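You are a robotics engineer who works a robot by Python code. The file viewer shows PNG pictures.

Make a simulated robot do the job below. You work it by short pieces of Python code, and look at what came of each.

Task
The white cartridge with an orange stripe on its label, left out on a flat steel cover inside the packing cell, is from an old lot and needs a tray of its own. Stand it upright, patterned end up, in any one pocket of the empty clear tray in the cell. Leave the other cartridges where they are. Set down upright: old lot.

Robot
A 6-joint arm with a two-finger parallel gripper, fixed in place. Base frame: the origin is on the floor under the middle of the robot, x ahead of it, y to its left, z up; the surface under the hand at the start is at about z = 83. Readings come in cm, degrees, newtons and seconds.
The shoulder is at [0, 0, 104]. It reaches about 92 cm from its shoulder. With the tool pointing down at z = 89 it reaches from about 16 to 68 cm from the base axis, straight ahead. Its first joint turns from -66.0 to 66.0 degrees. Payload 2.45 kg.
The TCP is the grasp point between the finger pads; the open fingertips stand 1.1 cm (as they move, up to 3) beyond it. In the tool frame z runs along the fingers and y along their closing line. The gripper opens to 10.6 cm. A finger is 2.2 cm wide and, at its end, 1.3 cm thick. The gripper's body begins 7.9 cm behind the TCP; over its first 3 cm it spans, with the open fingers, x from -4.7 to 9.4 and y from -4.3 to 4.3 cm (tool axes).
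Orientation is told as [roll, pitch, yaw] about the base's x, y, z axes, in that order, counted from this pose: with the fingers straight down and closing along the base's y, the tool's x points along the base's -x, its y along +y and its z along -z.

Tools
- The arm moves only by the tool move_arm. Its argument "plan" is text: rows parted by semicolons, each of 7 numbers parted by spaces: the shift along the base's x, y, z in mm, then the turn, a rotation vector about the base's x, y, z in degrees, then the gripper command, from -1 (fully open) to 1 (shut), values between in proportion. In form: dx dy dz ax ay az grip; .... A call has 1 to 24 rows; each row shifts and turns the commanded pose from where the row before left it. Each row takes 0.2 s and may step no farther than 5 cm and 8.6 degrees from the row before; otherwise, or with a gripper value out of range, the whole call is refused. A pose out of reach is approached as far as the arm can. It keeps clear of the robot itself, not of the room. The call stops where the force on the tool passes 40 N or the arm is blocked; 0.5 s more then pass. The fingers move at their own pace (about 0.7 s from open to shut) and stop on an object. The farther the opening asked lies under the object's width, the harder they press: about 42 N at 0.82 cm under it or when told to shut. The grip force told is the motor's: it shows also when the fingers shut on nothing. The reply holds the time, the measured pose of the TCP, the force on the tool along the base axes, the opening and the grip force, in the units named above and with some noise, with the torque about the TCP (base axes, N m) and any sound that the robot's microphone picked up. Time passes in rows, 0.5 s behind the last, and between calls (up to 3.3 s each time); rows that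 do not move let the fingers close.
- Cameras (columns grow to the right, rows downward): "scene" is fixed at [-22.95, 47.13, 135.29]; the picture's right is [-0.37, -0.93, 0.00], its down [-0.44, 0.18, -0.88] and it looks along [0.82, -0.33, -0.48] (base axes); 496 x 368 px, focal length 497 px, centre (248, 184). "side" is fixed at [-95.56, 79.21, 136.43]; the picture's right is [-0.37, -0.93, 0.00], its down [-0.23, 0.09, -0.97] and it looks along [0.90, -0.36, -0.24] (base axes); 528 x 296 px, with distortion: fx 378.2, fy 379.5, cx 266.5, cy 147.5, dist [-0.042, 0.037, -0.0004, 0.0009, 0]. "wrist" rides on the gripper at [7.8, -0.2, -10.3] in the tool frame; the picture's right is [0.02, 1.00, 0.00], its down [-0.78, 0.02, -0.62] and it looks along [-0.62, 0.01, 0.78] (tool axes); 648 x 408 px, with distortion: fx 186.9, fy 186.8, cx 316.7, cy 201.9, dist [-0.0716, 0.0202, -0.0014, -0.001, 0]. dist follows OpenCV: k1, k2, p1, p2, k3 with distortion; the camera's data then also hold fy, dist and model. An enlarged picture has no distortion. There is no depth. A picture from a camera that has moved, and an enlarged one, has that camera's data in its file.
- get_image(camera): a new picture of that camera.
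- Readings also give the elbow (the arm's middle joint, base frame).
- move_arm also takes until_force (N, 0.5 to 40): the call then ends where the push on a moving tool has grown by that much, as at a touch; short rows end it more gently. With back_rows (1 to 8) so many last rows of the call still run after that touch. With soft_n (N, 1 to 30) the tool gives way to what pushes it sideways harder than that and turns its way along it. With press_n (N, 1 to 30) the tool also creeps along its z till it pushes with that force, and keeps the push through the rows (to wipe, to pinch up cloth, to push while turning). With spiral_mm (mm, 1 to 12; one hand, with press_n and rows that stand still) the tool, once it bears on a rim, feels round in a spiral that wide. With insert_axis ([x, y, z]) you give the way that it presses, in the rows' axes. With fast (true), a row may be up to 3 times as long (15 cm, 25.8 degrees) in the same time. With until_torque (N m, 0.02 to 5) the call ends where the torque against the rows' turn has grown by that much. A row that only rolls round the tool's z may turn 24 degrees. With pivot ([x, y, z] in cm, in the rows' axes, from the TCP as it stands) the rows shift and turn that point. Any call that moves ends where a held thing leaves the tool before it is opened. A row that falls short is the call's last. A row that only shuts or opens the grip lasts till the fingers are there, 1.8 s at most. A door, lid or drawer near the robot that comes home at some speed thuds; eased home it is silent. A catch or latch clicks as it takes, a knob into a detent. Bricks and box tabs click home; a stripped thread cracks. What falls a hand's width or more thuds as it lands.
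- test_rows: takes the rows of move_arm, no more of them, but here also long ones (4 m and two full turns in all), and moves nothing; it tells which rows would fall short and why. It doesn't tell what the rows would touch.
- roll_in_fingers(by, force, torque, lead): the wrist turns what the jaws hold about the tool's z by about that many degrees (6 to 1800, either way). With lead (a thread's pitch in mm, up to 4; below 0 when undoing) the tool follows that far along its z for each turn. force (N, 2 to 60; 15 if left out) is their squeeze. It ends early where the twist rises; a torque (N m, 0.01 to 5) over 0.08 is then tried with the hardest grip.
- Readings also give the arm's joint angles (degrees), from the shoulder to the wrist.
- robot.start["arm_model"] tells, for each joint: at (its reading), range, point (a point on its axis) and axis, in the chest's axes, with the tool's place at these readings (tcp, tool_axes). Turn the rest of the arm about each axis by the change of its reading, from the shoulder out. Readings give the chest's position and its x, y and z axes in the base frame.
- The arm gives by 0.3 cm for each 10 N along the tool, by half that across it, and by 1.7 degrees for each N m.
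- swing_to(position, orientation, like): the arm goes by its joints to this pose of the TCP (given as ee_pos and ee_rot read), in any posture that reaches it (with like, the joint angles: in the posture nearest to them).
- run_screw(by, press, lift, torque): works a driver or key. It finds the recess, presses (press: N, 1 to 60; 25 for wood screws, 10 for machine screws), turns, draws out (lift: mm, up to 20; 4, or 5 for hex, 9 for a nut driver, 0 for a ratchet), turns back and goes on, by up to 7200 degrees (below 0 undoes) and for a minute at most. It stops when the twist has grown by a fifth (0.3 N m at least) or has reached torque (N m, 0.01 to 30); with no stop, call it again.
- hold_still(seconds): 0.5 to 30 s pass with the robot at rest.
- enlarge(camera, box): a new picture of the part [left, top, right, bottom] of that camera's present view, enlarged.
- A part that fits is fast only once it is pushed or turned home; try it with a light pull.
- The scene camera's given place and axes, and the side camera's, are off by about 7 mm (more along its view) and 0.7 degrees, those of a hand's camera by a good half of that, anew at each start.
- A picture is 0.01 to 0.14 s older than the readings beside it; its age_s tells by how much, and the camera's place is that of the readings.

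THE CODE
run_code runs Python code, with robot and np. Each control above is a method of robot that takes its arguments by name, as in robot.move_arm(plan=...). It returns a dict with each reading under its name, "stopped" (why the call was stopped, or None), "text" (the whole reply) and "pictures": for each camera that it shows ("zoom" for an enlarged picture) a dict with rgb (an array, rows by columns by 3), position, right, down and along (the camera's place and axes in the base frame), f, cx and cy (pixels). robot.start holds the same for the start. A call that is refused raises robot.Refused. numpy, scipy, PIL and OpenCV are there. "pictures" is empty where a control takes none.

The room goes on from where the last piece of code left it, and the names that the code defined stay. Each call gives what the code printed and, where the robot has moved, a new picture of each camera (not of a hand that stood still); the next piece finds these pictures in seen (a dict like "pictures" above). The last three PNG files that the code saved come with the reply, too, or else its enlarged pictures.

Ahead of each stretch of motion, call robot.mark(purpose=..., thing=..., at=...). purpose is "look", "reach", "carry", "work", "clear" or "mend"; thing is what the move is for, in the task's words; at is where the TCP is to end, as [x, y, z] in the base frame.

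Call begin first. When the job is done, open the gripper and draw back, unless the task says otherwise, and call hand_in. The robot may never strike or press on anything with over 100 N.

Request:
begin()

```text
The code runs in /workdir/runs/start0.
time_s: 0.0
ee_pos: [25.58, 19.57, 106.05]
ee_rot: [0.0, -0.1, -0.2]
force: [0.7, -0.3, 0.0]
wrist_torque: [0.0, -0.01, -0.02]
grip_width: 10.61
finger_force: 0.0
joint angles: [-37.5, -11.0, 0.0, 102.1, -0.1, 89.9, 37.5]
elbow: [-4.87, -3.69, 134.66]
chest position: [-0.04, -0.04, 103.99]
chest axes: [[1.0, -0.0004, 0.0], [0.0004, 1.0, 0.0], [0.0, 0.0, 1.0]]
at 0 s; pictures: scene, wrist, side
```

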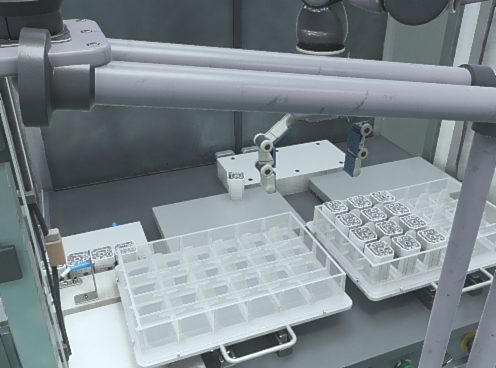

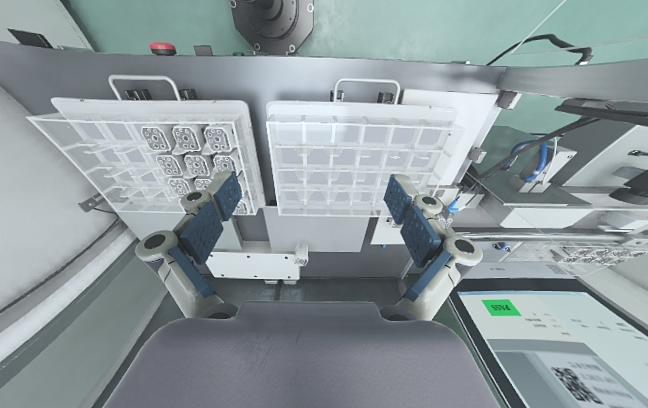

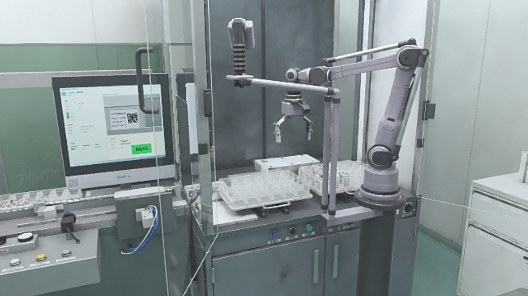

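```python
print(robot.start.keys())
for k,v in robot.start['pictures'].items():
    print(k,{a:(b if a!='rgb' else b.shape) for a,b in v.items()})
print(robot.start['arm_model'])
from PIL import Image
z1=robot.enlarge(camera='scene',box=[200,150,280,210])
z2=robot.enlarge(camera='wrist',box=[260,220,350,285])
z3=robot.enlarge(camera='side',box=[230,140,320,200])
print(z1['text'])
for z in (z1,z2,z3):
    print({a:(b if a!='rgb' else b.shape) for a,b in z['pictures']['zoom'].items()})
```

```text
dict_keys(['stopped', 'text', 'time_s', 'ee_pos', 'ee_rot', 'force', 'wrist_torque', 'grip_width', 'finger_force', 'joint angles', 'elbow', 'chest position', 'chest axes', 'pictures', 'arm_model'])
scene {'position': array([-22.95,  47.13, 135.29]), 'right': array([-0.3731, -0.9278,  0.    ]), 'down': array([-0.4408,  0.1773, -0.8799]), 'along': array([ 0.8164, -0.3283, -0.4751]), 'f': 497.3, 'cx': 248.0, 'cy': 184.0, 'age_s': 0.087, 'rgb': (368, 496, 3)}
wrist {'position': array([ 17.91,  19.39, 116.37]), 'right': array([-1.780e-02,  9.998e-01,  6.000e-04]), 'down': array([0.7815, 0.0135, 0.6237]), 'along': array([ 0.6236,  0.0116, -0.7817]), 'f': 186.9, 'cx': 316.7, 'cy': 201.9, 'fy': 186.8, 'dist': array([-0.0716,  0.0202, -0.0014, -0.001 ,  0.    ]), 'model': 'radial', 'age_s': 0.016, 'rgb': (408, 648, 3)}
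side {'position': array([-95.56,  79.21, 136.43]), 'right': array([-0.3749, -0.927 ,  0.    ]), 'down': array([-0.2257,  0.0913, -0.9699]), 'along': array([ 0.8992, -0.3637, -0.2435]), 'f': 378.2, 'cx': 266.5, 'cy': 147.5, 'fy': 379.5, 'dist': array([-0.042 ,  0.037 , -0.0004,  0.0009,  0.    ]), 'model': 'radial', 'age_s': 0.096, 'rgb': (296, 528, 3)}
{'at': [-37.47, -11.0, 0.0, 102.09, -0.07, 89.93, 37.54], 'range': [[-64.0, 64.0], [-52.0, 84.0], [0.0, 0.0], [28.0, 167.0], [-164.0, 164.0], [-115.0, 115.0], [-172.0, 172.0]], 'point': [[0.0, 0.0, -11.5], [0.0, 0.0, 0.0], [-1.42, -1.09, 9.19], [-4.73, -3.62, 30.63], [17.63, 13.51, 24.59], [25.56, 19.59, 24.59], [25.57, 19.59, 18.19]], 'axis': [[0.0, 0.0, -1.0], [0.0, 0.0, 0.0], [0.0, 0.0, 0.0], [0.0, 0.0, 0.0], [0.7937, 0.6083, 0.0], [-0.6083, 0.7937, -0.0012], [0.0018, -0.0002, -1.0]], 'slides': [False, False, False, False, False, False, False], 'tcp': [25.6, 19.59, 1.99], 'tool_axes': [[-1.0, 0.0013, -0.0018], [0.0013, 1.0, -0.0002], [0.0018, -0.0002, -1.0]]}
6.13 times; it has an f, cx and cy of its own
{'position': array([-22.95,  47.13, 135.29]), 'right': array([-0.3731, -0.9278,  0.    ]), 'down': array([-0.4408,  0.1773, -0.8799]), 'along': array([ 0.8164, -0.3283, -0.4751]), 'f': 3049.8, 'cx': 297.1, 'cy': 208.5, 'age_s': 0.087, 'rgb': (368, 496, 3)}
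{'position': array([ 17.91,  19.39, 116.37]), 'right': array([-1.780e-02,  9.998e-01,  6.000e-04]), 'down': array([0.7815, 0.0135, 0.6237]), 'along': array([ 0.6236,  0.0116, -0.7817]), 'f': 1148.0, 'cx': 397.2, 'cy': -111.6, 'age_s': 0.016, 'rgb': (411, 648, 3)}
{'position': array([-95.56,  79.21, 136.43]), 'right': array([-0.3749, -0.927 ,  0.    ]), 'down': array([-0.2257,  0.0913, -0.9699]), 'along': array([ 0.8992, -0.3637, -0.2435]), 'f': 1871.0, 'cx': 221.8, 'cy': 36.8, 'age_s': 0.096, 'rgb': (296, 528, 3)}
at 0 s; pictures: 002_zoom.png, 003_zoom.png, 004_zoom.png
```

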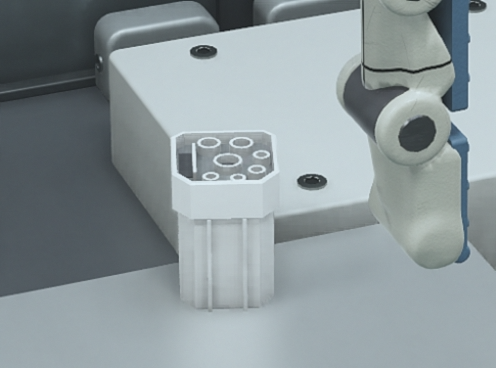

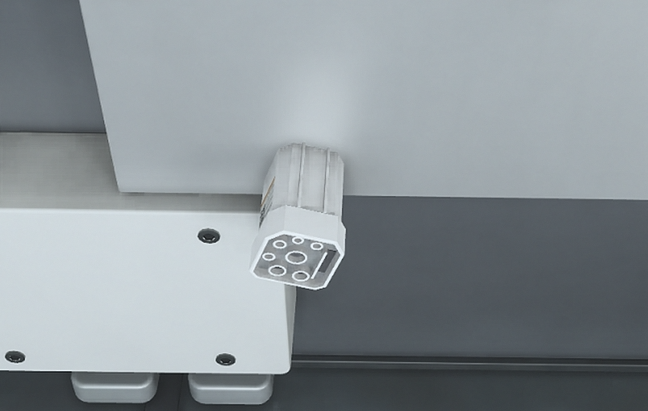

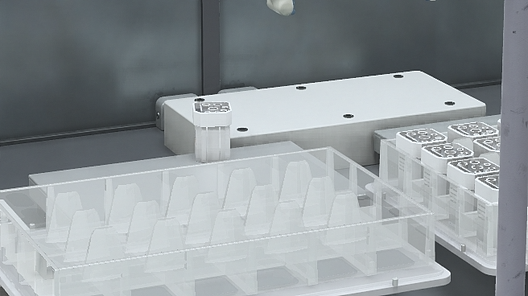

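```python
Z={}
Z['s_c']=z1['pictures']['zoom'];Z['w_c']=z2['pictures']['zoom'];Z['d_c']=z3['pictures']['zoom']
def zoom(name,cam,box):
    Z[name]=robot.enlarge(camera=cam,box=box)['pictures']['zoom']; return Z[name]
zoom('s_t','scene',[110,190,360,368])
zoom('w_t','wrist',[255,85,475,225])
zoom('w_b','wrist',[150,180,400,320])
```

```text
at 0 s; pictures: 005_zoom.png, 006_zoom.png, 007_zoom.png
```

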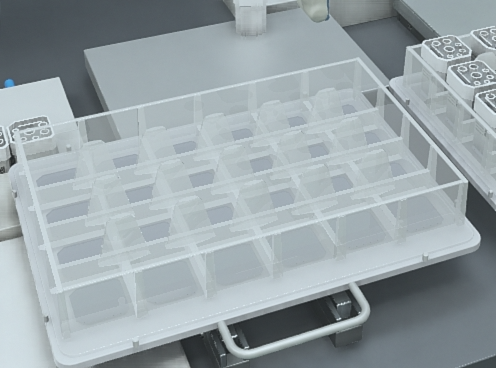

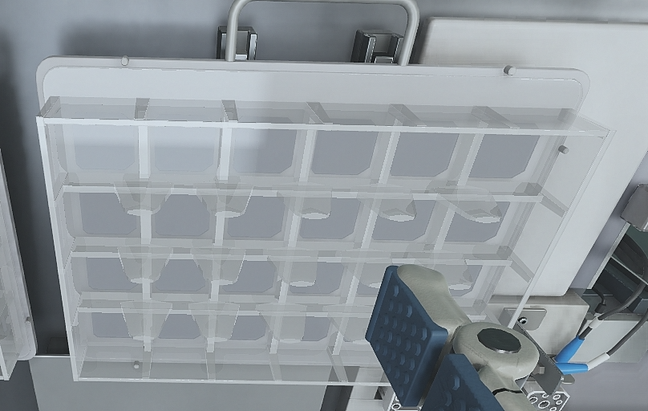

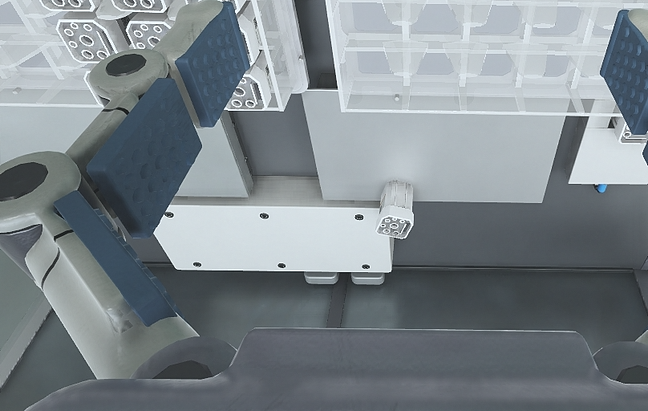

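```python
import cv2
def ray(c,u,v):
    fy=c.get('fy',c['f'])
    if 'dist' in c:
        K=np.array([[c['f'],0,c['cx']],[0,fy,c['cy']],[0,0,1]])
        x,y=cv2.undistortPoints(np.array([[[u,v]]],float),K,np.array(c['dist']))[0,0]
    else: x,y=(u-c['cx'])/c['f'],(v-c['cy'])/fy
    d=x*c['right']+y*c['down']+c['along']
    return np.array(c['position']),d/np.linalg.norm(d)
def tri(*obs):
    A=np.zeros((3,3));b=np.zeros(3);rs=[ray(*o) for o in obs]
    for p,d in rs:
        M=np.eye(3)-np.outer(d,d);A+=M;b+=M@p
    X=np.linalg.solve(A,b)
    return X.round(2),[round(float(np.linalg.norm(np.cross(X-p,d))),2) for p,d in rs]
def onz(c,u,v,z):
    p,d=ray(c,u,v);return (p+d*(z-p[2])/d[2])
def proj(c,X):
    q=np.array(X,float)-c['position'];x,y,z=q@c['right'],q@c['down'],q@c['along']
    x/=z;y/=z
    if 'dist' in c:
        k1,k2,p1,p2,k3=c['dist'];r=x*x+y*y;s=1+k1*r+k2*r*r+k3*r**3
        x,y=x*s+2*p1*x*y+p2*(r+2*x*x),y*s+p1*(r+2*y*y)+2*p2*x*y
    return np.array([c['cx']+c['f']*x,c['cy']+c.get('fy',c['f'])*y])
print('cart top',tri((Z['s_c'],228,160),(Z['w_c'],296,258),(Z['d_c'],213,106)), tri((Z['s_c'],228,160),(Z['w_c'],296,258)))
print('screw1',tri((Z['s_c'],312,181),(Z['w_c'],208,236),(Z['d_c'],242,129)),tri((Z['s_c'],312,181),(Z['w_c'],208,236)))
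print('screw2',tri((Z['s_c'],203,51),(Z['w_c'],225,359)))
# tray corners (rim)
for n,s,w in [('near -y',(466,181),(39,117)),('near +y',(59,290),(611,132)),('far -y',(359,58),(74,380))]:
    print(n,tri((Z['s_t'],*s),(Z['w_t'],*w)))
zoom('s_t1','scene',[270,195,355,260]);zoom('s_t2','scene',[275,250,360,315]);zoom('w_t1','wrist',[260,150,365,220]);
```

```text
cart top (array([62.88, 15.6 , 87.06]), [0.79, 0.42, 0.47]) (array([59.92, 16.05, 88.95]), [0.37, 0.37])
screw1 (array([67.17, 10.79, 83.08]), [0.89, 0.47, 0.52]) (array([63.02, 11.78, 85.82]), [0.38, 0.38])
screw2 (array([74.39, 11.6 , 85.56]), [0.52, 0.52])
near -y (array([25.27, 12.55, 89.28]), [0.05, 0.05])
near +y (array([25.92, 42.24, 88.55]), [0.25, 0.25])
far -y (array([42.47, 12.68, 90.03]), [0.13, 0.13])
at 0 s; pictures: 008_zoom.png, 009_zoom.png, 010_zoom.png
```

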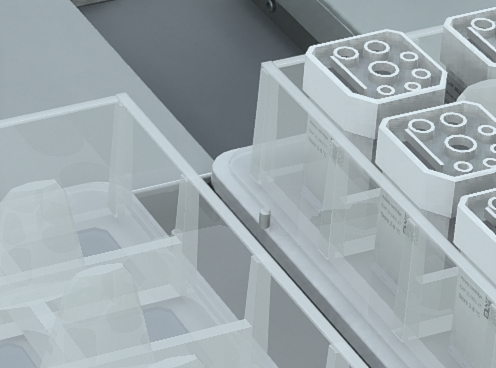

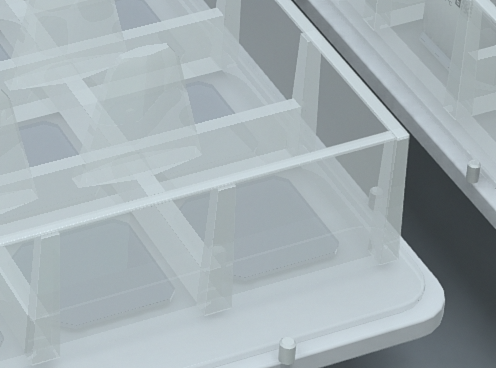

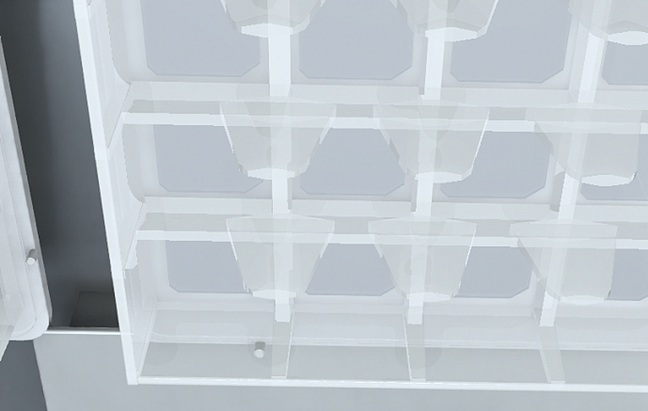

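```python
zoom('w0_a','wrist',[260,100,365,168]);zoom('w0_b','wrist',[300,130,405,198]);zoom('w0_o','wrist',[135,115,245,185]);
for n in ['w0_a','w0_b','w0_o']: print(Z[n]['f'])
```

```text
1091.0
1100.2
1011.6
at 0 s; pictures: 011_zoom.png, 012_zoom.png, 013_zoom.png
```

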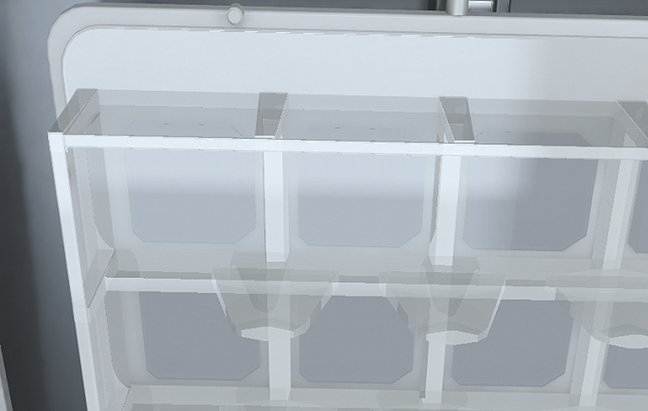

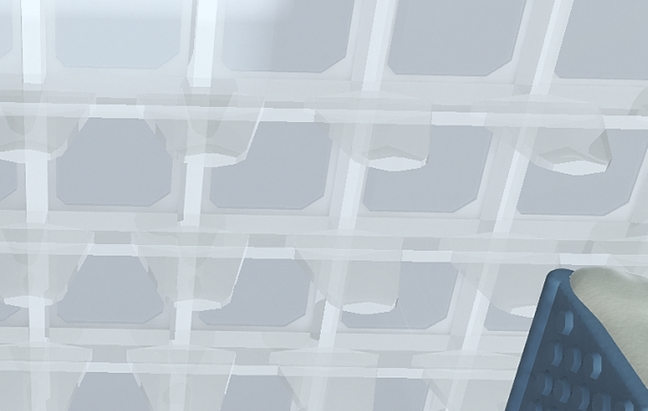

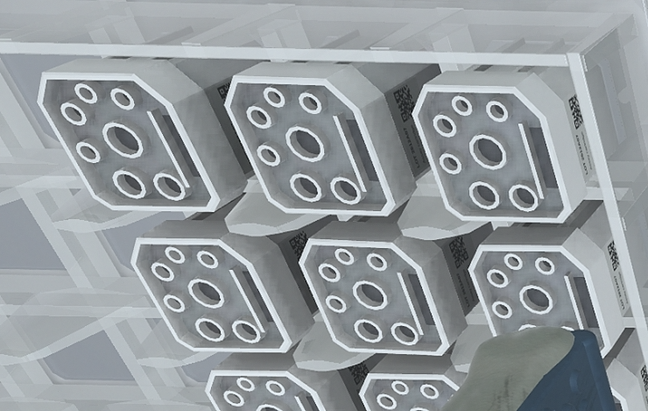

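```python
def crop(c,box,s,name,pts=None):
    im=Image.fromarray(c['rgb']).crop(box).resize(((box[2]-box[0])*s,(box[3]-box[1])*s),Image.BICUBIC)
    a=np.array(im)
    if pts is not None:
        for p in pts:
            cv2.drawMarker(a,(int((p[0]-box[0])*s),int((p[1]-box[1])*s)),(255,0,0),cv2.MARKER_CROSS,10,1)
    Image.fromarray(a).save(name)
crop(Z['w_c'],(220,130,380,300),5,'a.png')
crop(Z['s_c'],(150,115,300,325),5,'b.png')
```

```text
at 0 s; pictures: a.png, b.png
```

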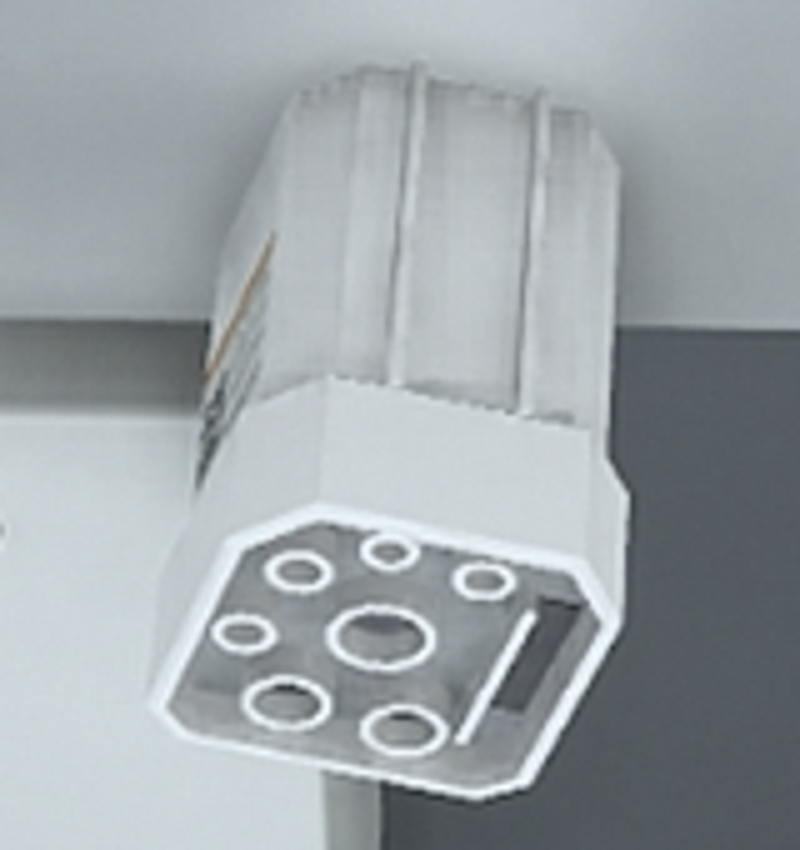

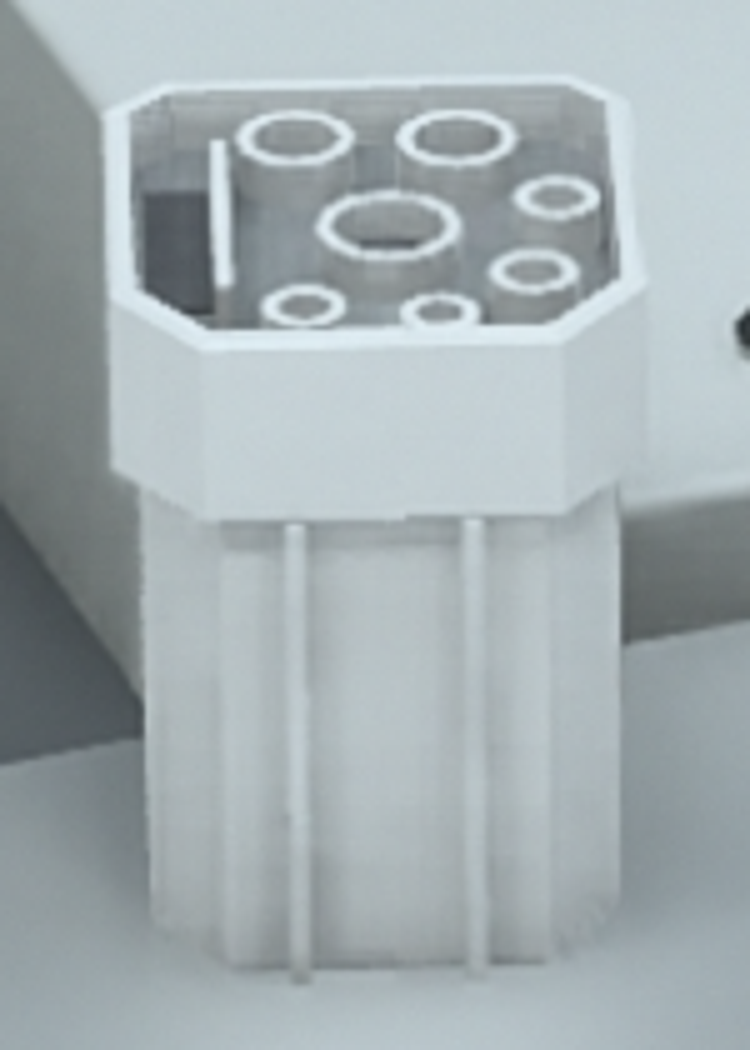

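```python
wp=[(325,503),(585,560),(622,622),(532,785),(482,800),(178,742),(148,708),(225,542)]
wp=[(220+x/5,130+y/5) for x,y in wp]
sp=[(560,340),(203,350),(110,298),(106,113),(165,82),(570,75),(628,103),(646,284)]
sp=[(150+x/5,115+y/5) for x,y in sp]
for c,P in ((Z['w_c'],wp),(Z['s_c'],sp)):
    Q=np.array([onz(c,*p,89) for p in P]);print(Q.round(2)[:,:2].tolist(),Q.mean(0))
    for i in (0,2,4,6):
        d=Q[i+1]-Q[i];print(np.degrees(np.arctan2(d[1],d[0])).round(1),np.linalg.norm(d).round(2))
print(tri((Z['s_c'],150+300/5,115+980/5),(Z['w_c'],220+541/5,130+90/5)))
print(tri((Z['s_c'],150+477/5,115+977/5),(Z['w_c'],220+418/5,130+63/5)))
print(robot.test_rows(plan='280 -20 -60 0 0 -15 -0.4; 65 -16 -50 0 0 -3 -0.4; 0 0 -80 0 0 0 -0.4')['text'])
```

```text
[[57.34, 15.62], [58.07, 17.69], [58.93, 17.98], [61.3, 17.19], [61.53, 16.77], [60.72, 14.24], [60.22, 14.02], [57.88, 14.79]] [59.49913803 16.03779679 89.        ]
70.3 2.2
-18.3 2.5
-108.0 2.65
161.9 2.47
[[58.63, 15.55], [59.37, 17.75], [60.28, 18.06], [62.78, 17.18], [63.07, 16.66], [62.15, 14.11], [61.62, 13.9], [59.15, 14.74]] [60.88165827 15.99360088 89.        ]
71.5 2.32
-19.3 2.66
-109.7 2.72
161.0 2.61
(array([58.53, 17.24, 84.3 ]), [0.34, 0.34])
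(array([58.06, 16.18, 84.37]), [0.32, 0.32])
every row is in reach
at 0 s; pictures: scene, wrist, side
```

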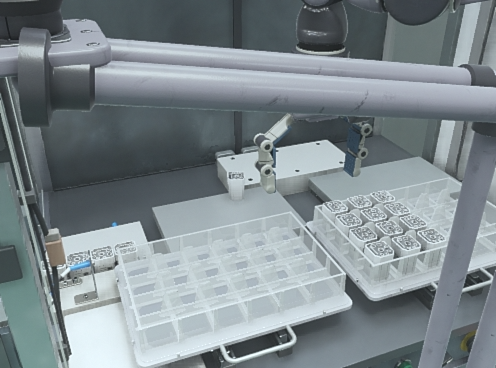

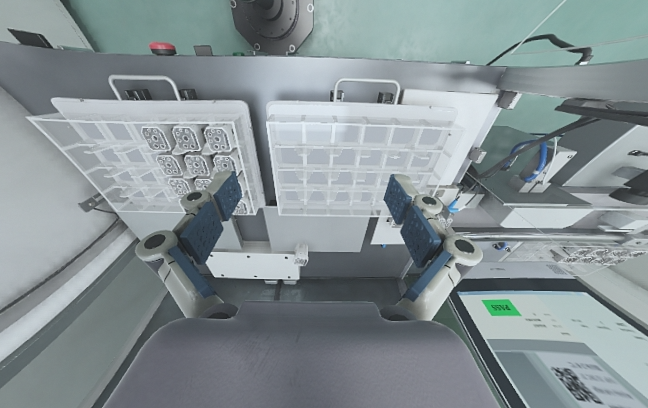

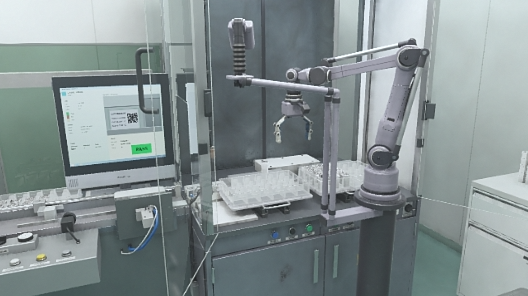

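```python
def G(w): return 1-2*w/10.6
def rows_from(pts,yaws,grips):
    R=[]
    for i in range(1,len(pts)):
        d=(pts[i]-pts[i-1])*10
        R.append(f"{d[0]:.2f} {d[1]:.2f} {d[2]:.2f} 0 0 {yaws[i]-yaws[i-1]:.3f} {grips[i]:.3f}")
    return '; '.join(R)
def bez(P,n):
    P=[np.array(p,float) for p in P]
    t=np.linspace(0,1,400)[:,None];Q=[np.repeat(p[None],400,0) for p in P]
    while len(Q)>1: Q=[(1-t)*a+t*b for a,b in zip(Q[:-1],Q[1:])]
    C=Q[0];L=np.r_[0,np.cumsum(np.linalg.norm(np.diff(C,axis=0),axis=1))];L/=L[-1]
    u=np.linspace(0,1,n+1);s=u*u*(3-2*u)
    return np.stack([np.interp(s,L,C[:,k]) for k in range(3)],1),s
p0=np.array(robot.start['ee_pos']);tgt=np.array([59.3,16.1,96.5])
pts,s=bez([p0,[48,17.3,105],[58.5,16.2,102],tgt],14)
plan=rows_from(pts,-0.2+s*(-18.3),-1+s*(G(6.5)+1))
print(robot.test_rows(plan=plan)['text'])
robot.mark(purpose='reach',thing='white cartridge with an orange stripe',at=tgt.tolist())
r=robot.move_arm(plan=plan);print(r['text'])
```

```text
every row is in reach
time_s: 3.2
ee_pos: [59.27, 16.25, 96.3]
ee_rot: [0.2, -0.3, -18.4]
force: [0.8, 0.1, 0.6]
wrist_torque: [-0.02, 0.0, -0.01]
grip_width: 6.56
finger_force: 0.0
joint angles: [-15.3, 47.7, 0.0, 102.1, 0.0, 89.6, 33.7]
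elbow: [22.26, 6.25, 124.63]
joints allow a turn about the tool's z of: [130.0, -200.0]
chest position: [-0.04, -0.04, 103.99]
chest axes: [[1.0, 0.0, 0.0], [0.0, 1.0, 0.0], [0.0, 0.0, 1.0]]
at 3 s; pictures: scene, wrist, side
```

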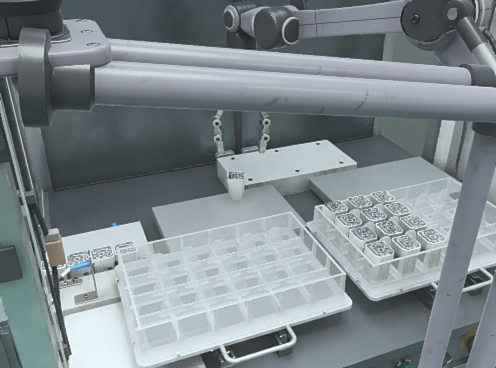

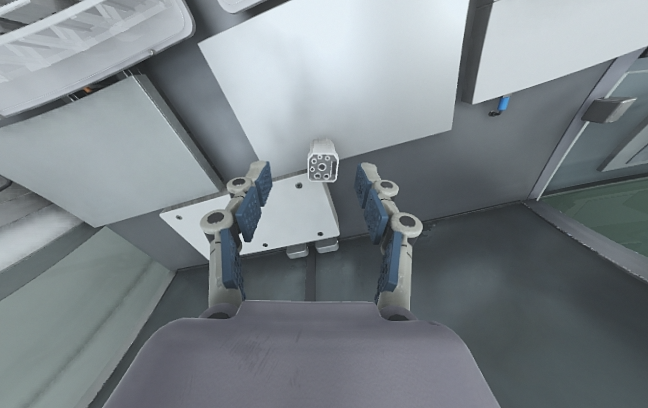

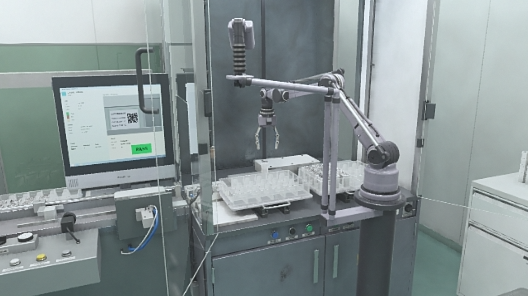

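```python
r1=r
zoom('w1_c','wrist',[270,125,375,193]);zoom('w1_f','wrist',[225,130,405,245]);zoom('s1','scene',[195,115,300,205]);
print({a:(b if a!='rgb' else b.shape) for a,b in Z['w1_c'].items()})
```

```text
{'position': array([ 51.82,  18.4 , 106.65]), 'right': array([0.2949, 0.9555, 0.0045]), 'down': array([ 0.7441, -0.2326,  0.6262]), 'along': array([ 0.5994, -0.1814, -0.7796]), 'f': 1107.9, 'cx': 288.2, 'cy': 463.4, 'age_s': 0.014, 'rgb': (411, 648, 3)}
at 3 s; pictures: 019_zoom.png, 020_zoom.png, 021_zoom.png
```

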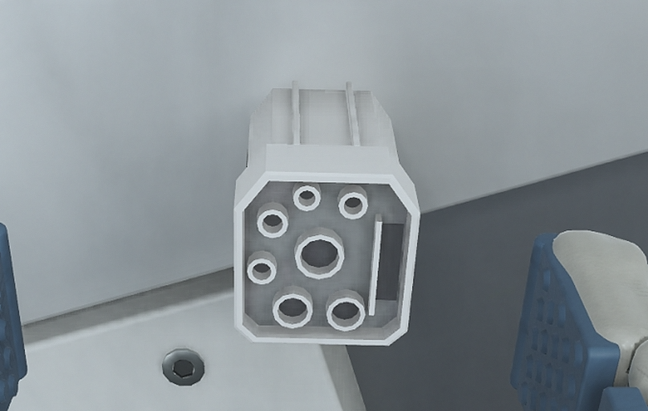

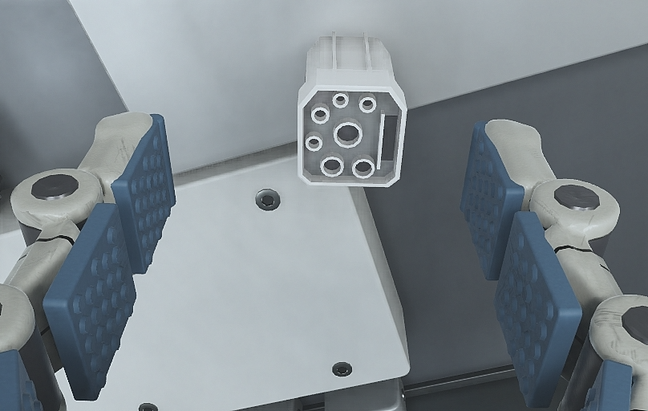

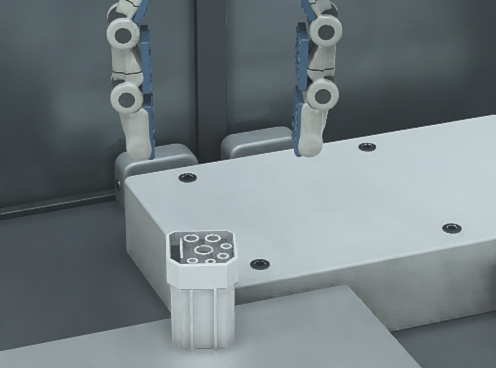

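```python
from scipy.spatial.transform import Rotation as Rot
A=lambda x,y:(220+x/5,130+y/5)
c0,c1=Z['w_c'],Z['w1_c']
pairs={'mid':(A(381,637),(319,256)),'b1':(A(287,703),(292,310)),'b2':(A(403,730),(345,314)),'s1':(A(484,581),(353,205)),'s2':(A(244,633),(262,270)),
'rib1':(A(418,63),(295,81)),'rib2':(A(541,90),(349,83)),'screw':((208,236),(183,367))}
for k,(a,b) in pairs.items(): print(k,tri((c0,*a),(c1,*b)))
P1=[(265,171),(394,174),(420,211),(408,330),(388,345),(252,341),(235,325),(234,208)]
for a,b in zip(wp,P1): print(tri((c0,*a),(c1,*b)))
def toolR(r): return Rot.from_euler('xyz',r['ee_rot'],degrees=True).as_matrix()@np.diag([-1,1,-1.])
crop(Z['w1_f'],(90,95,200,285),5,'a.png');crop(Z['w1_f'],(440,100,550,290),5,'b.png');crop(Z['s1'],(100,70,350,180),4,'c.png')
```

```text
mid (array([62.05, 15.87, 87.08]), [0.1, 0.1])
b1 (array([63.07, 14.99, 87.07]), [0.11, 0.11])
b2 (array([63.47, 16.01, 87.08]), [0.1, 0.1])
s1 (array([61.19, 16.79, 87.09]), [0.1, 0.1])
s2 (array([62.03, 14.68, 87.06]), [0.12, 0.12])
rib1 (array([60.28, 15.95, 82.19]), [0.11, 0.11])
rib2 (array([60.68, 17.08, 82.17]), [0.11, 0.11])
screw (array([66.06, 11.2 , 83.24]), [0.13, 0.13])
(array([60.03, 15.43, 87.12]), [0.07, 0.07])
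(array([60.77, 17.68, 87.16]), [0.11, 0.11])
(array([61.63, 17.99, 87.2 ]), [0.1, 0.1])
(array([64.15, 17.15, 87.2 ]), [0.11, 0.11])
(array([64.38, 16.69, 87.21]), [0.09, 0.09])
(array([63.45, 14.02, 87.22]), [0.1, 0.1])
(array([63.02, 13.78, 87.16]), [0.11, 0.11])
(array([60.56, 14.6 , 87.14]), [0.12, 0.12])
at 3 s; pictures: a.png, b.png, c.png
```

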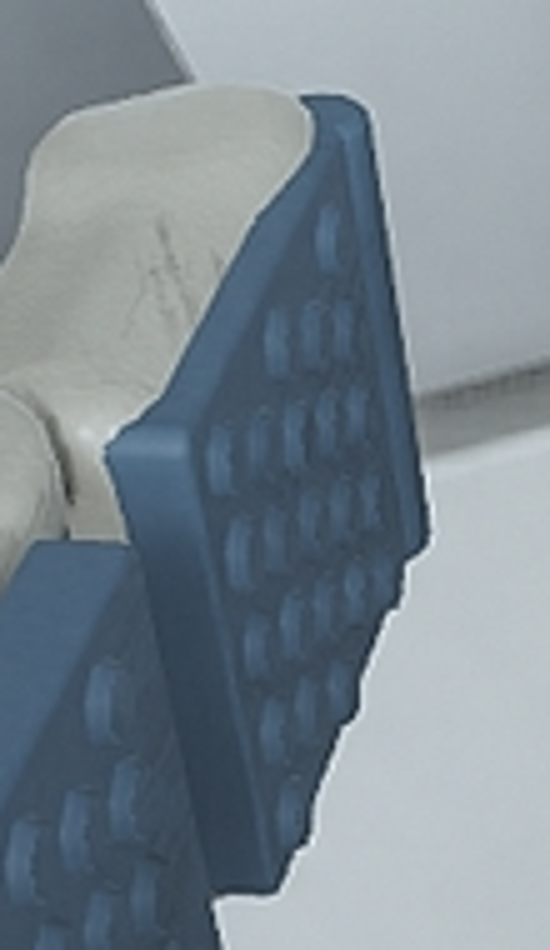

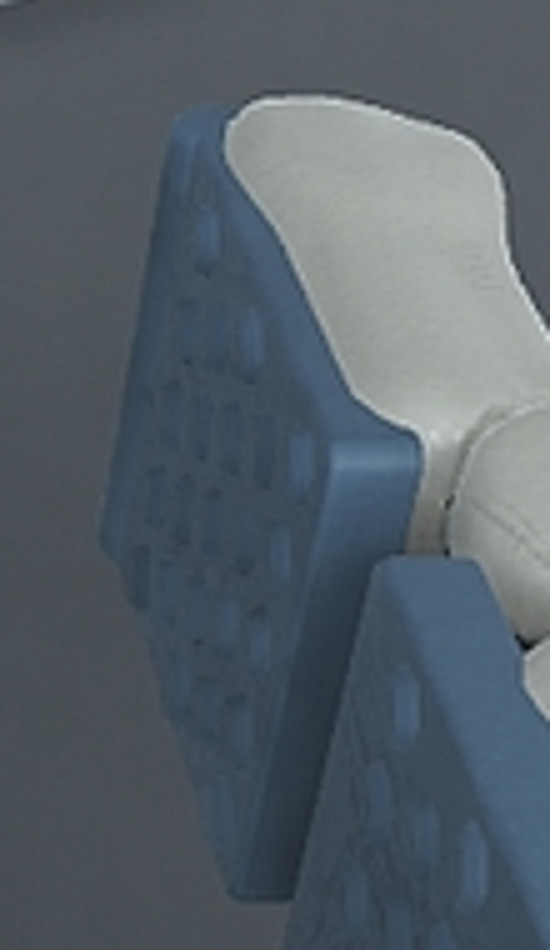

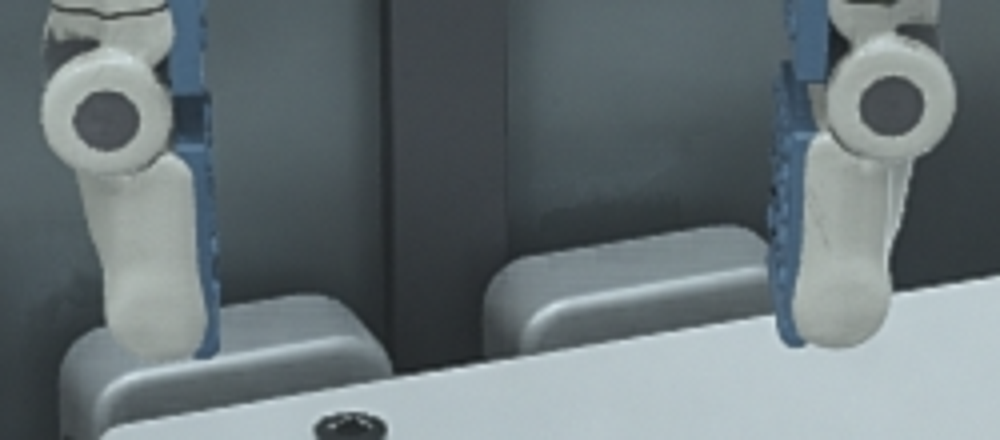

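```python
from scipy.optimize import least_squares
def totool(r,c):
    R=toolR(r);p=np.array(r['ee_pos']);d=dict(c)
    d['position']=R.T@(c['position']-p)
    for k in('right','down','along'): d[k]=R.T@c[k]
    return d
ct=totool(r1,Z['w1_f']);print({k:ct[k] for k in('position','right','down','along')})
L=[(365,105),(430,550),(188,435),(275,895)];Rr=[(178,115),(100,550),(332,445),(232,900)]
L=[(90+x/5,95+y/5) for x,y in L];Rr=[(440+x/5,100+y/5) for x,y in Rr]
for a,b in zip(L,Rr):
    f=lambda X:np.r_[proj(ct,X-[0,3.28,0])-a,proj(ct,X+[0,3.28,0])-b]
    o=least_squares(f,[0,0,1.]);print(o.x.round(2),o.fun.round(1))
# scene camera: fingertips against cartridge
cs=Z['s1'];R=toolR(r1);p=np.array(r1['ee_pos'])
for zt in (2.0,2.5,3):
    print(zt,[((proj(cs,p+R@np.array([1.1,y,zt]))-[100,70])*4).round() for y in (3.28,-3.28)])
print(proj(cs,[62.05,15.87,87.08]),'seen 204,250')
print(proj(Z['d_c'],[62.05,15.87,87.08]),'seen 213,106')
```

```text
{'position': array([  7.69347329,  -0.27523065, -10.39144922]), 'right': array([ 0.02175526,  0.99974595, -0.00112422]), 'down': array([-0.78274668,  0.01633737, -0.62205686]), 'along': array([-0.62192448,  0.0143411 ,  0.78292194])}
[ 1.44 -0.33  2.1 ] [-0.   0.5  0.  -0.5]
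[-0.79 -0.33  2.1 ] [-0.  0.  0. -0.]
[ 1.63 -0.34 -0.79] [-0.   0.1  0.  -0.1]
[-0.41 -0.34 -0.83] [-0.   0.3  0.  -0.3]
2.0 [array([154., 419.]), array([711., 407.])]
2.5 [array([155., 458.]), array([710., 445.])]
3 [array([156., 496.]), array([710., 483.])]
[196.26691076 270.39538294] seen 204,250
[217.86477641 105.69169262] seen 213,106
at 3 s; pictures: none, as the robot has not moved
```

```python
def fixs(c):
    d=dict(c);d['cx']=c['cx']+17.2/cs['f']*c['f'];d['cy']=c['cy']-20/cs['f']*c['f'];return d
def fixw(c,r):
    d=dict(c);d['position']=c['position']+toolR(r)@np.array([-0.25,0.35,0.0]);return d
r0=robot.start
print(cs['f'])
for n,s_,w in [('near -y',(466,181),(39,117)),('near +y',(59,290),(611,132)),('far -y',(359,58),(74,380))]:
    print(n,tri((fixs(Z['s_t']),*s_),(fixw(Z['w_t'],r0),*w)))
S2=fixs(Z['s_t2']);Wa=fixw(Z['w0_a'],r0)
print('rim',tri((S2,409,137),(Wa,49,133)))
print('post top',tri((S2,140,50),(Wa,268,334)))
print('divider y end',tri((S2,296,103),(Wa,105,284)))
print('pin',tri((S2,288,341),(Wa,236,14)))
print('floor hole corner',tri((S2,339,246),(Wa,126,136)))
# cartridges in the other tray: height from known size
Wo=fixw(Z['w0_o'],r0)
for z in (87,88,89,90):
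    Q=np.array([onz(Wo,*p,z) for p in [(424,85),(516,87),(551,125),(572,207),(563,222),(463,220),(432,194),(412,113)]])
    print(z,(Q[2:4,1].mean()-Q[6:8,1].mean()).round(2),(Q[4:6,0].mean()-Q[0:2,0].mean()).round(2))
zoom('s_t3','scene',[200,225,285,290]);zoom('d_t','side',[255,165,335,210]);
```

```text
2033.2
near -y (array([25.95, 12.62, 87.88]), [0.03, 0.03])
near +y (array([26.2 , 42.93, 87.89]), [0.06, 0.06])
far -y (array([44.81, 12.36, 87.66]), [0.02, 0.02])
rim (array([25.98, 12.43, 87.71]), [0.0, 0.0])
post top (array([30.86, 17.84, 88.61]), [0.06, 0.06])
divider y end (array([30.83, 12.85, 85.38]), [0.03, 0.03])
pin (array([23.93, 16.88, 83.96]), [0.01, 0.01])
floor hole corner (array([27.19, 13.49, 83.37]), [0.04, 0.04])
87 3.97 3.97
88 3.83 3.83
89 3.7 3.7
90 3.56 3.56
at 3 s; pictures: 022_zoom.png, 023_zoom.png
```

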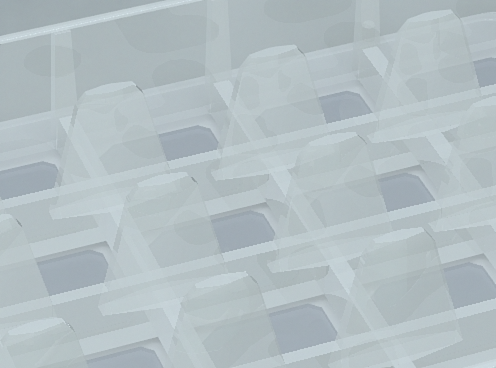

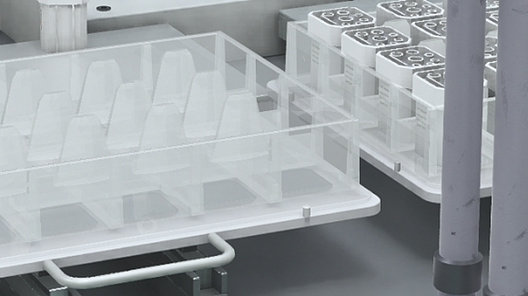

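```python
p0=np.array([59.28,16.2,96.37]);tgt=np.array([62.48,16.2,88.15])
pts,s=bez([p0,[62,16.2,94.5],[62.48,16.2,92],tgt],7)
plan=rows_from(pts,s*0,s*0+G(6.5))
robot.mark(purpose='reach',thing='white cartridge with an orange stripe',at=tgt.tolist())
r2=robot.move_arm(plan=plan);print(r2['text'])
zoom('w2_f','wrist',[245,135,385,225]);zoom('s2','scene',[195,145,280,210]);
```

```text
time_s: 4.9
ee_pos: [62.6, 16.28, 88.28]
ee_rot: [0.2, -0.3, -18.4]
force: [-0.5, -0.5, 1.1]
wrist_torque: [0.01, 0.02, 0.02]
grip_width: 6.56
finger_force: 0.1
joint angles: [-14.5, 60.0, 0.0, 107.6, 0.0, 89.6, 32.9]
elbow: [26.01, 6.63, 119.6]
joints allow a turn about the tool's z of: [140.0, -200.0]
chest position: [-0.04, -0.04, 103.99]
chest axes: [[1.0, 0.0, 0.0], [0.0, 1.0, 0.0], [0.0, 0.0, 1.0]]
at 5 s; pictures: scene, wrist, side, 025_zoom.png, 026_zoom.png
```

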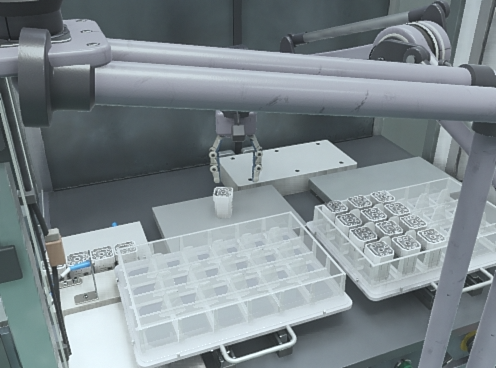

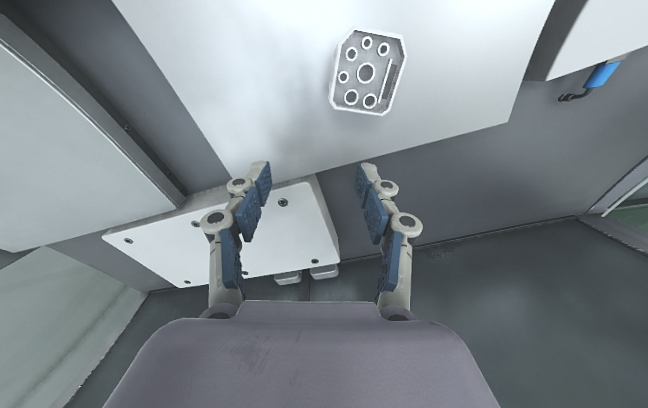

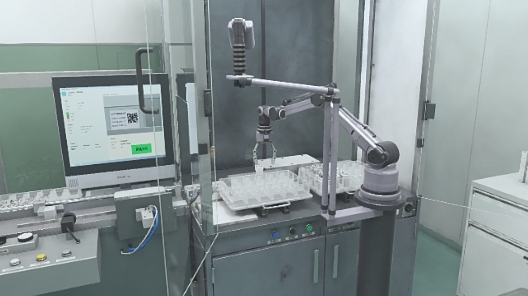

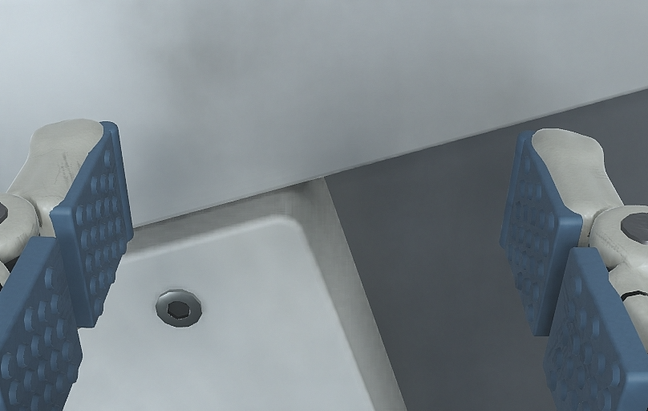

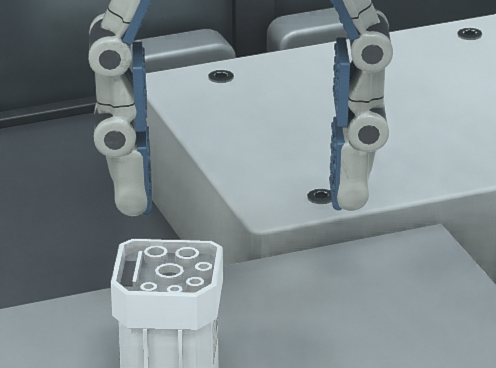

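```python
zoom('w2_c','wrist',[295,20,445,125]);zoom('s2_c','scene',[185,170,270,232]);zoom('d2_c','side',[225,135,310,185]);
print({a:(b if a!='rgb' else b.shape) for a,b in Z['w2_c'].items()})
```

```text
{'position': array([55.09, 18.3 , 98.58]), 'right': array([0.2949, 0.9555, 0.0043]), 'down': array([ 0.7433, -0.2323,  0.6273]), 'along': array([ 0.6005, -0.1818, -0.7788]), 'f': 663.1, 'cx': 121.0, 'cy': 686.2, 'age_s': 0.023, 'rgb': (411, 648, 3)}
at 5 s; pictures: 028_zoom.png, 029_zoom.png, 030_zoom.png
```

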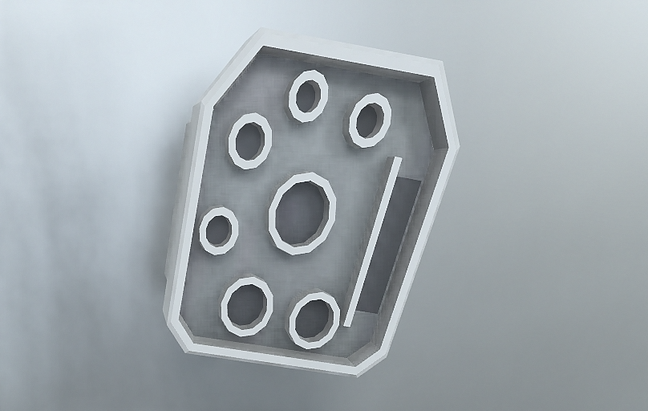

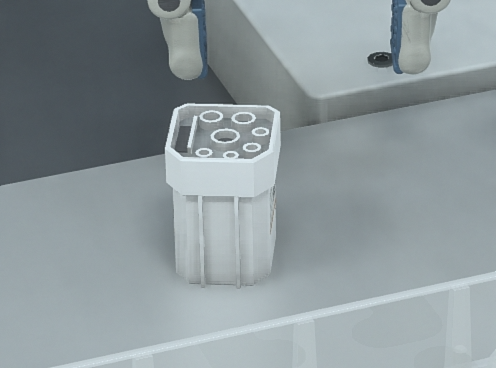

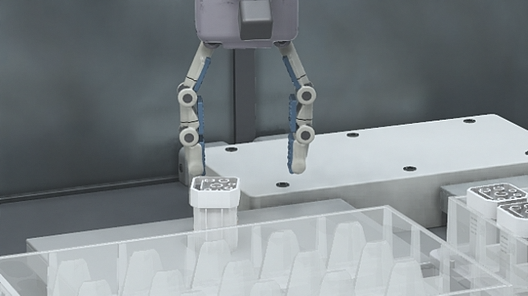

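```python
W2=fixw(Z['w2_c'],r2)
P2=[(261,28),(442,61),(459,147),(381,353),(356,369),(193,345),(177,322),(201,104)]
def headfit(c,P,z):
    Q=np.array([onz(c,*p,z) for p in P])[:,:2]
    an=[np.degrees(np.arctan2(*(Q[i+1]-Q[i])[::-1])) for i in (0,2,4,6)]
    yaw=np.mean([(a+45)%90-45 for a in an]);t=np.radians(yaw);u=np.array([np.cos(t),np.sin(t)]);v=np.array([-u[1],u[0]])
    a,b=(Q[0:2]@u).mean(),(Q[4:6]@u).mean();c_,d=(Q[2:4]@v).mean(),(Q[6:8]@v).mean()
    return ((a+b)/2*u+(c_+d)/2*v).round(2),round(yaw,1),np.round(an,1),round(b-a,2),round(c_-d,2)
for z in (86.9,87.15,87.4): print(z,headfit(W2,P2,z))
print(headfit(fixw(Z['w1_c'],r1),P1,87.15))
print(tri((W2,302,213),(fixs(Z['s2_c']),225,136)))
print('screw',tri((fixw(Z['w2_f'],r2),179,308),(fixw(Z['w1_c'],r1),183,367),(fixw(Z['w_c'],r0),208,236)))
```

```text
86.9 (array([56.98, 20.98]), np.float64(-24.3), array([  65.6,  -26.7, -114.7,  158.8]), np.float64(3.68), np.float64(3.47))
87.15 (array([56.95, 20.93]), np.float64(-24.3), array([  65.6,  -26.7, -114.7,  158.8]), np.float64(3.6), np.float64(3.4))
87.4 (array([56.92, 20.87]), np.float64(-24.3), array([  65.6,  -26.7, -114.7,  158.8]), np.float64(3.52), np.float64(3.32))
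(array([62.52, 16.3 ]), np.float64(-18.7), array([  71.3,  -18.2, -109.3,  161.5]), np.float64(3.75), np.float64(3.56))
(array([56.9 , 20.94, 86.97]), [0.08, 0.08])
screw (array([66.37, 11.5 , 83.21]), [0.06, 0.09, 0.1])
at 5 s; pictures: none, as the robot has not moved
```

```python
a=Z['w2_c']['rgb'].astype(float);c=dict(Z['w2_c']);c['rgb']=np.clip((a-110)*2.2,0,255).astype(np.uint8)
crop(c,(150,15,475,390),3,'a.png',P2)
```

```text
at 5 s; pictures: a.png
```

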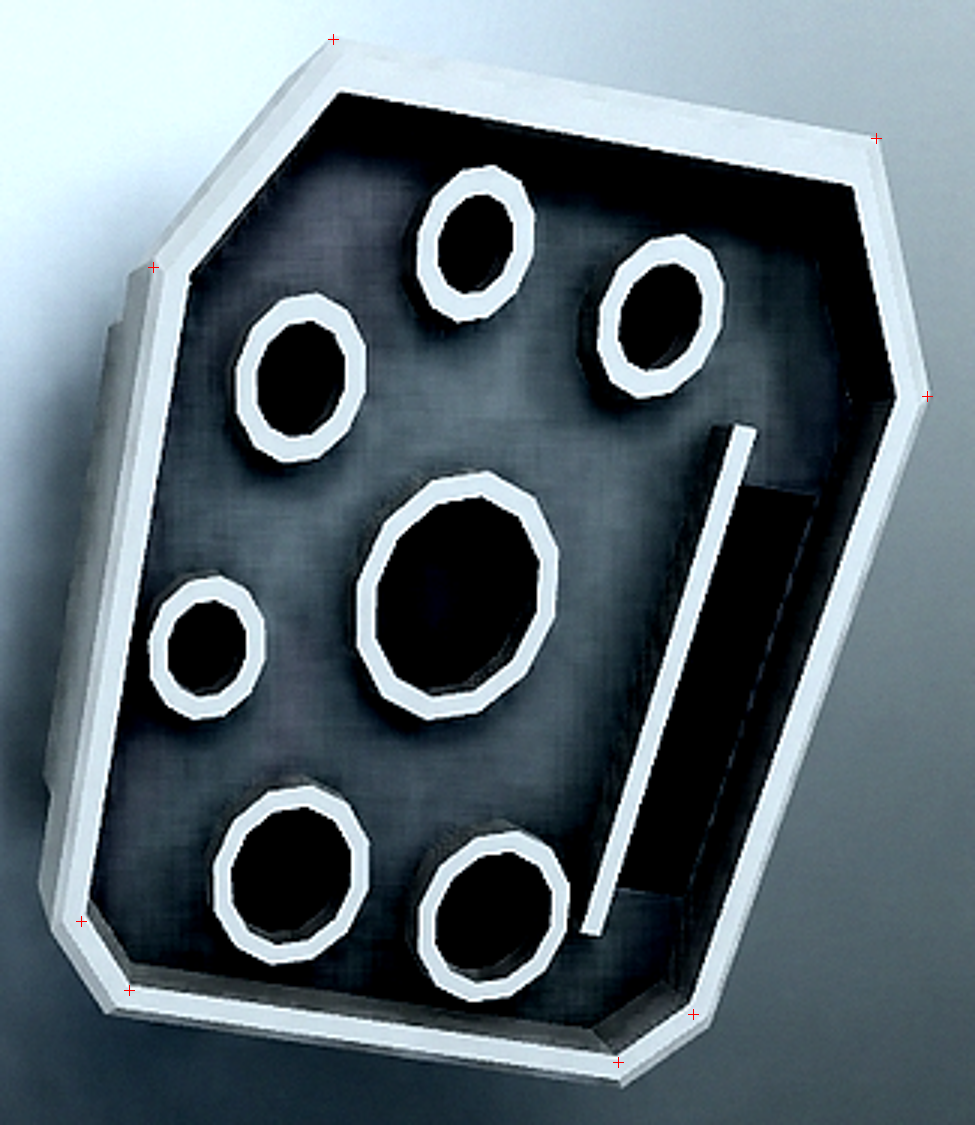

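```python
P2=[(150+x/3,15+y/3) for x,y in [(333,40),(875,138),(925,396),(708,1022),(622,1078),(115,1006),(62,925),(153,267)]]
for z in (86.9,87.15): print(z,headfit(W2,P2,z))
cen,yaw=headfit(W2,P2,87.0)[:2]
p0=np.array([62.55,16.25,88.22]);tgt=np.array([cen[0],cen[1],88.05])
pts,s=bez([p0,[62.3,18.0,92.3],[cen[0]+0.3,cen[1]-0.1,93],tgt],8)
plan=rows_from(pts,s*(yaw+18.4),s*0+G(6.5))
print(robot.test_rows(plan=plan)['text'])
robot.mark(purpose='reach',thing='white cartridge with an orange stripe',at=tgt.tolist())
r3=robot.move_arm(plan=plan);print(r3['text'])
zoom('w3_f','wrist',[245,150,385,240]);zoom('s3','scene',[185,160,270,225]);
```

```text
86.9 (array([57.02, 20.96]), np.float64(-24.2), array([  65.6,  -24.4, -114.5,  156.7]), np.float64(3.75), np.float64(3.56))
87.15 (array([56.98, 20.91]), np.float64(-24.2), array([  65.6,  -24.4, -114.5,  156.7]), np.float64(3.67), np.float64(3.48))
every row is in reach
time_s: 7.0
ee_pos: [56.93, 20.87, 88.23]
ee_rot: [-0.1, -0.2, -24.3]
force: [0.1, 0.3, -1.3]
wrist_torque: [-0.04, -0.03, -0.01]
grip_width: 6.56
finger_force: 0.0
joint angles: [-20.2, 52.1, 0.0, 115.6, -0.2, 90.0, 44.6]
elbow: [22.8, 8.54, 123.2]
joints allow a turn about the tool's z of: [120.0, -210.0]
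chest position: [-0.04, -0.04, 103.99]
chest axes: [[1.0, 0.0, 0.0], [0.0, 1.0, 0.0], [0.0, 0.0, 1.0]]
at 7 s; pictures: scene, wrist, side, 033_zoom.png, 034_zoom.png
```

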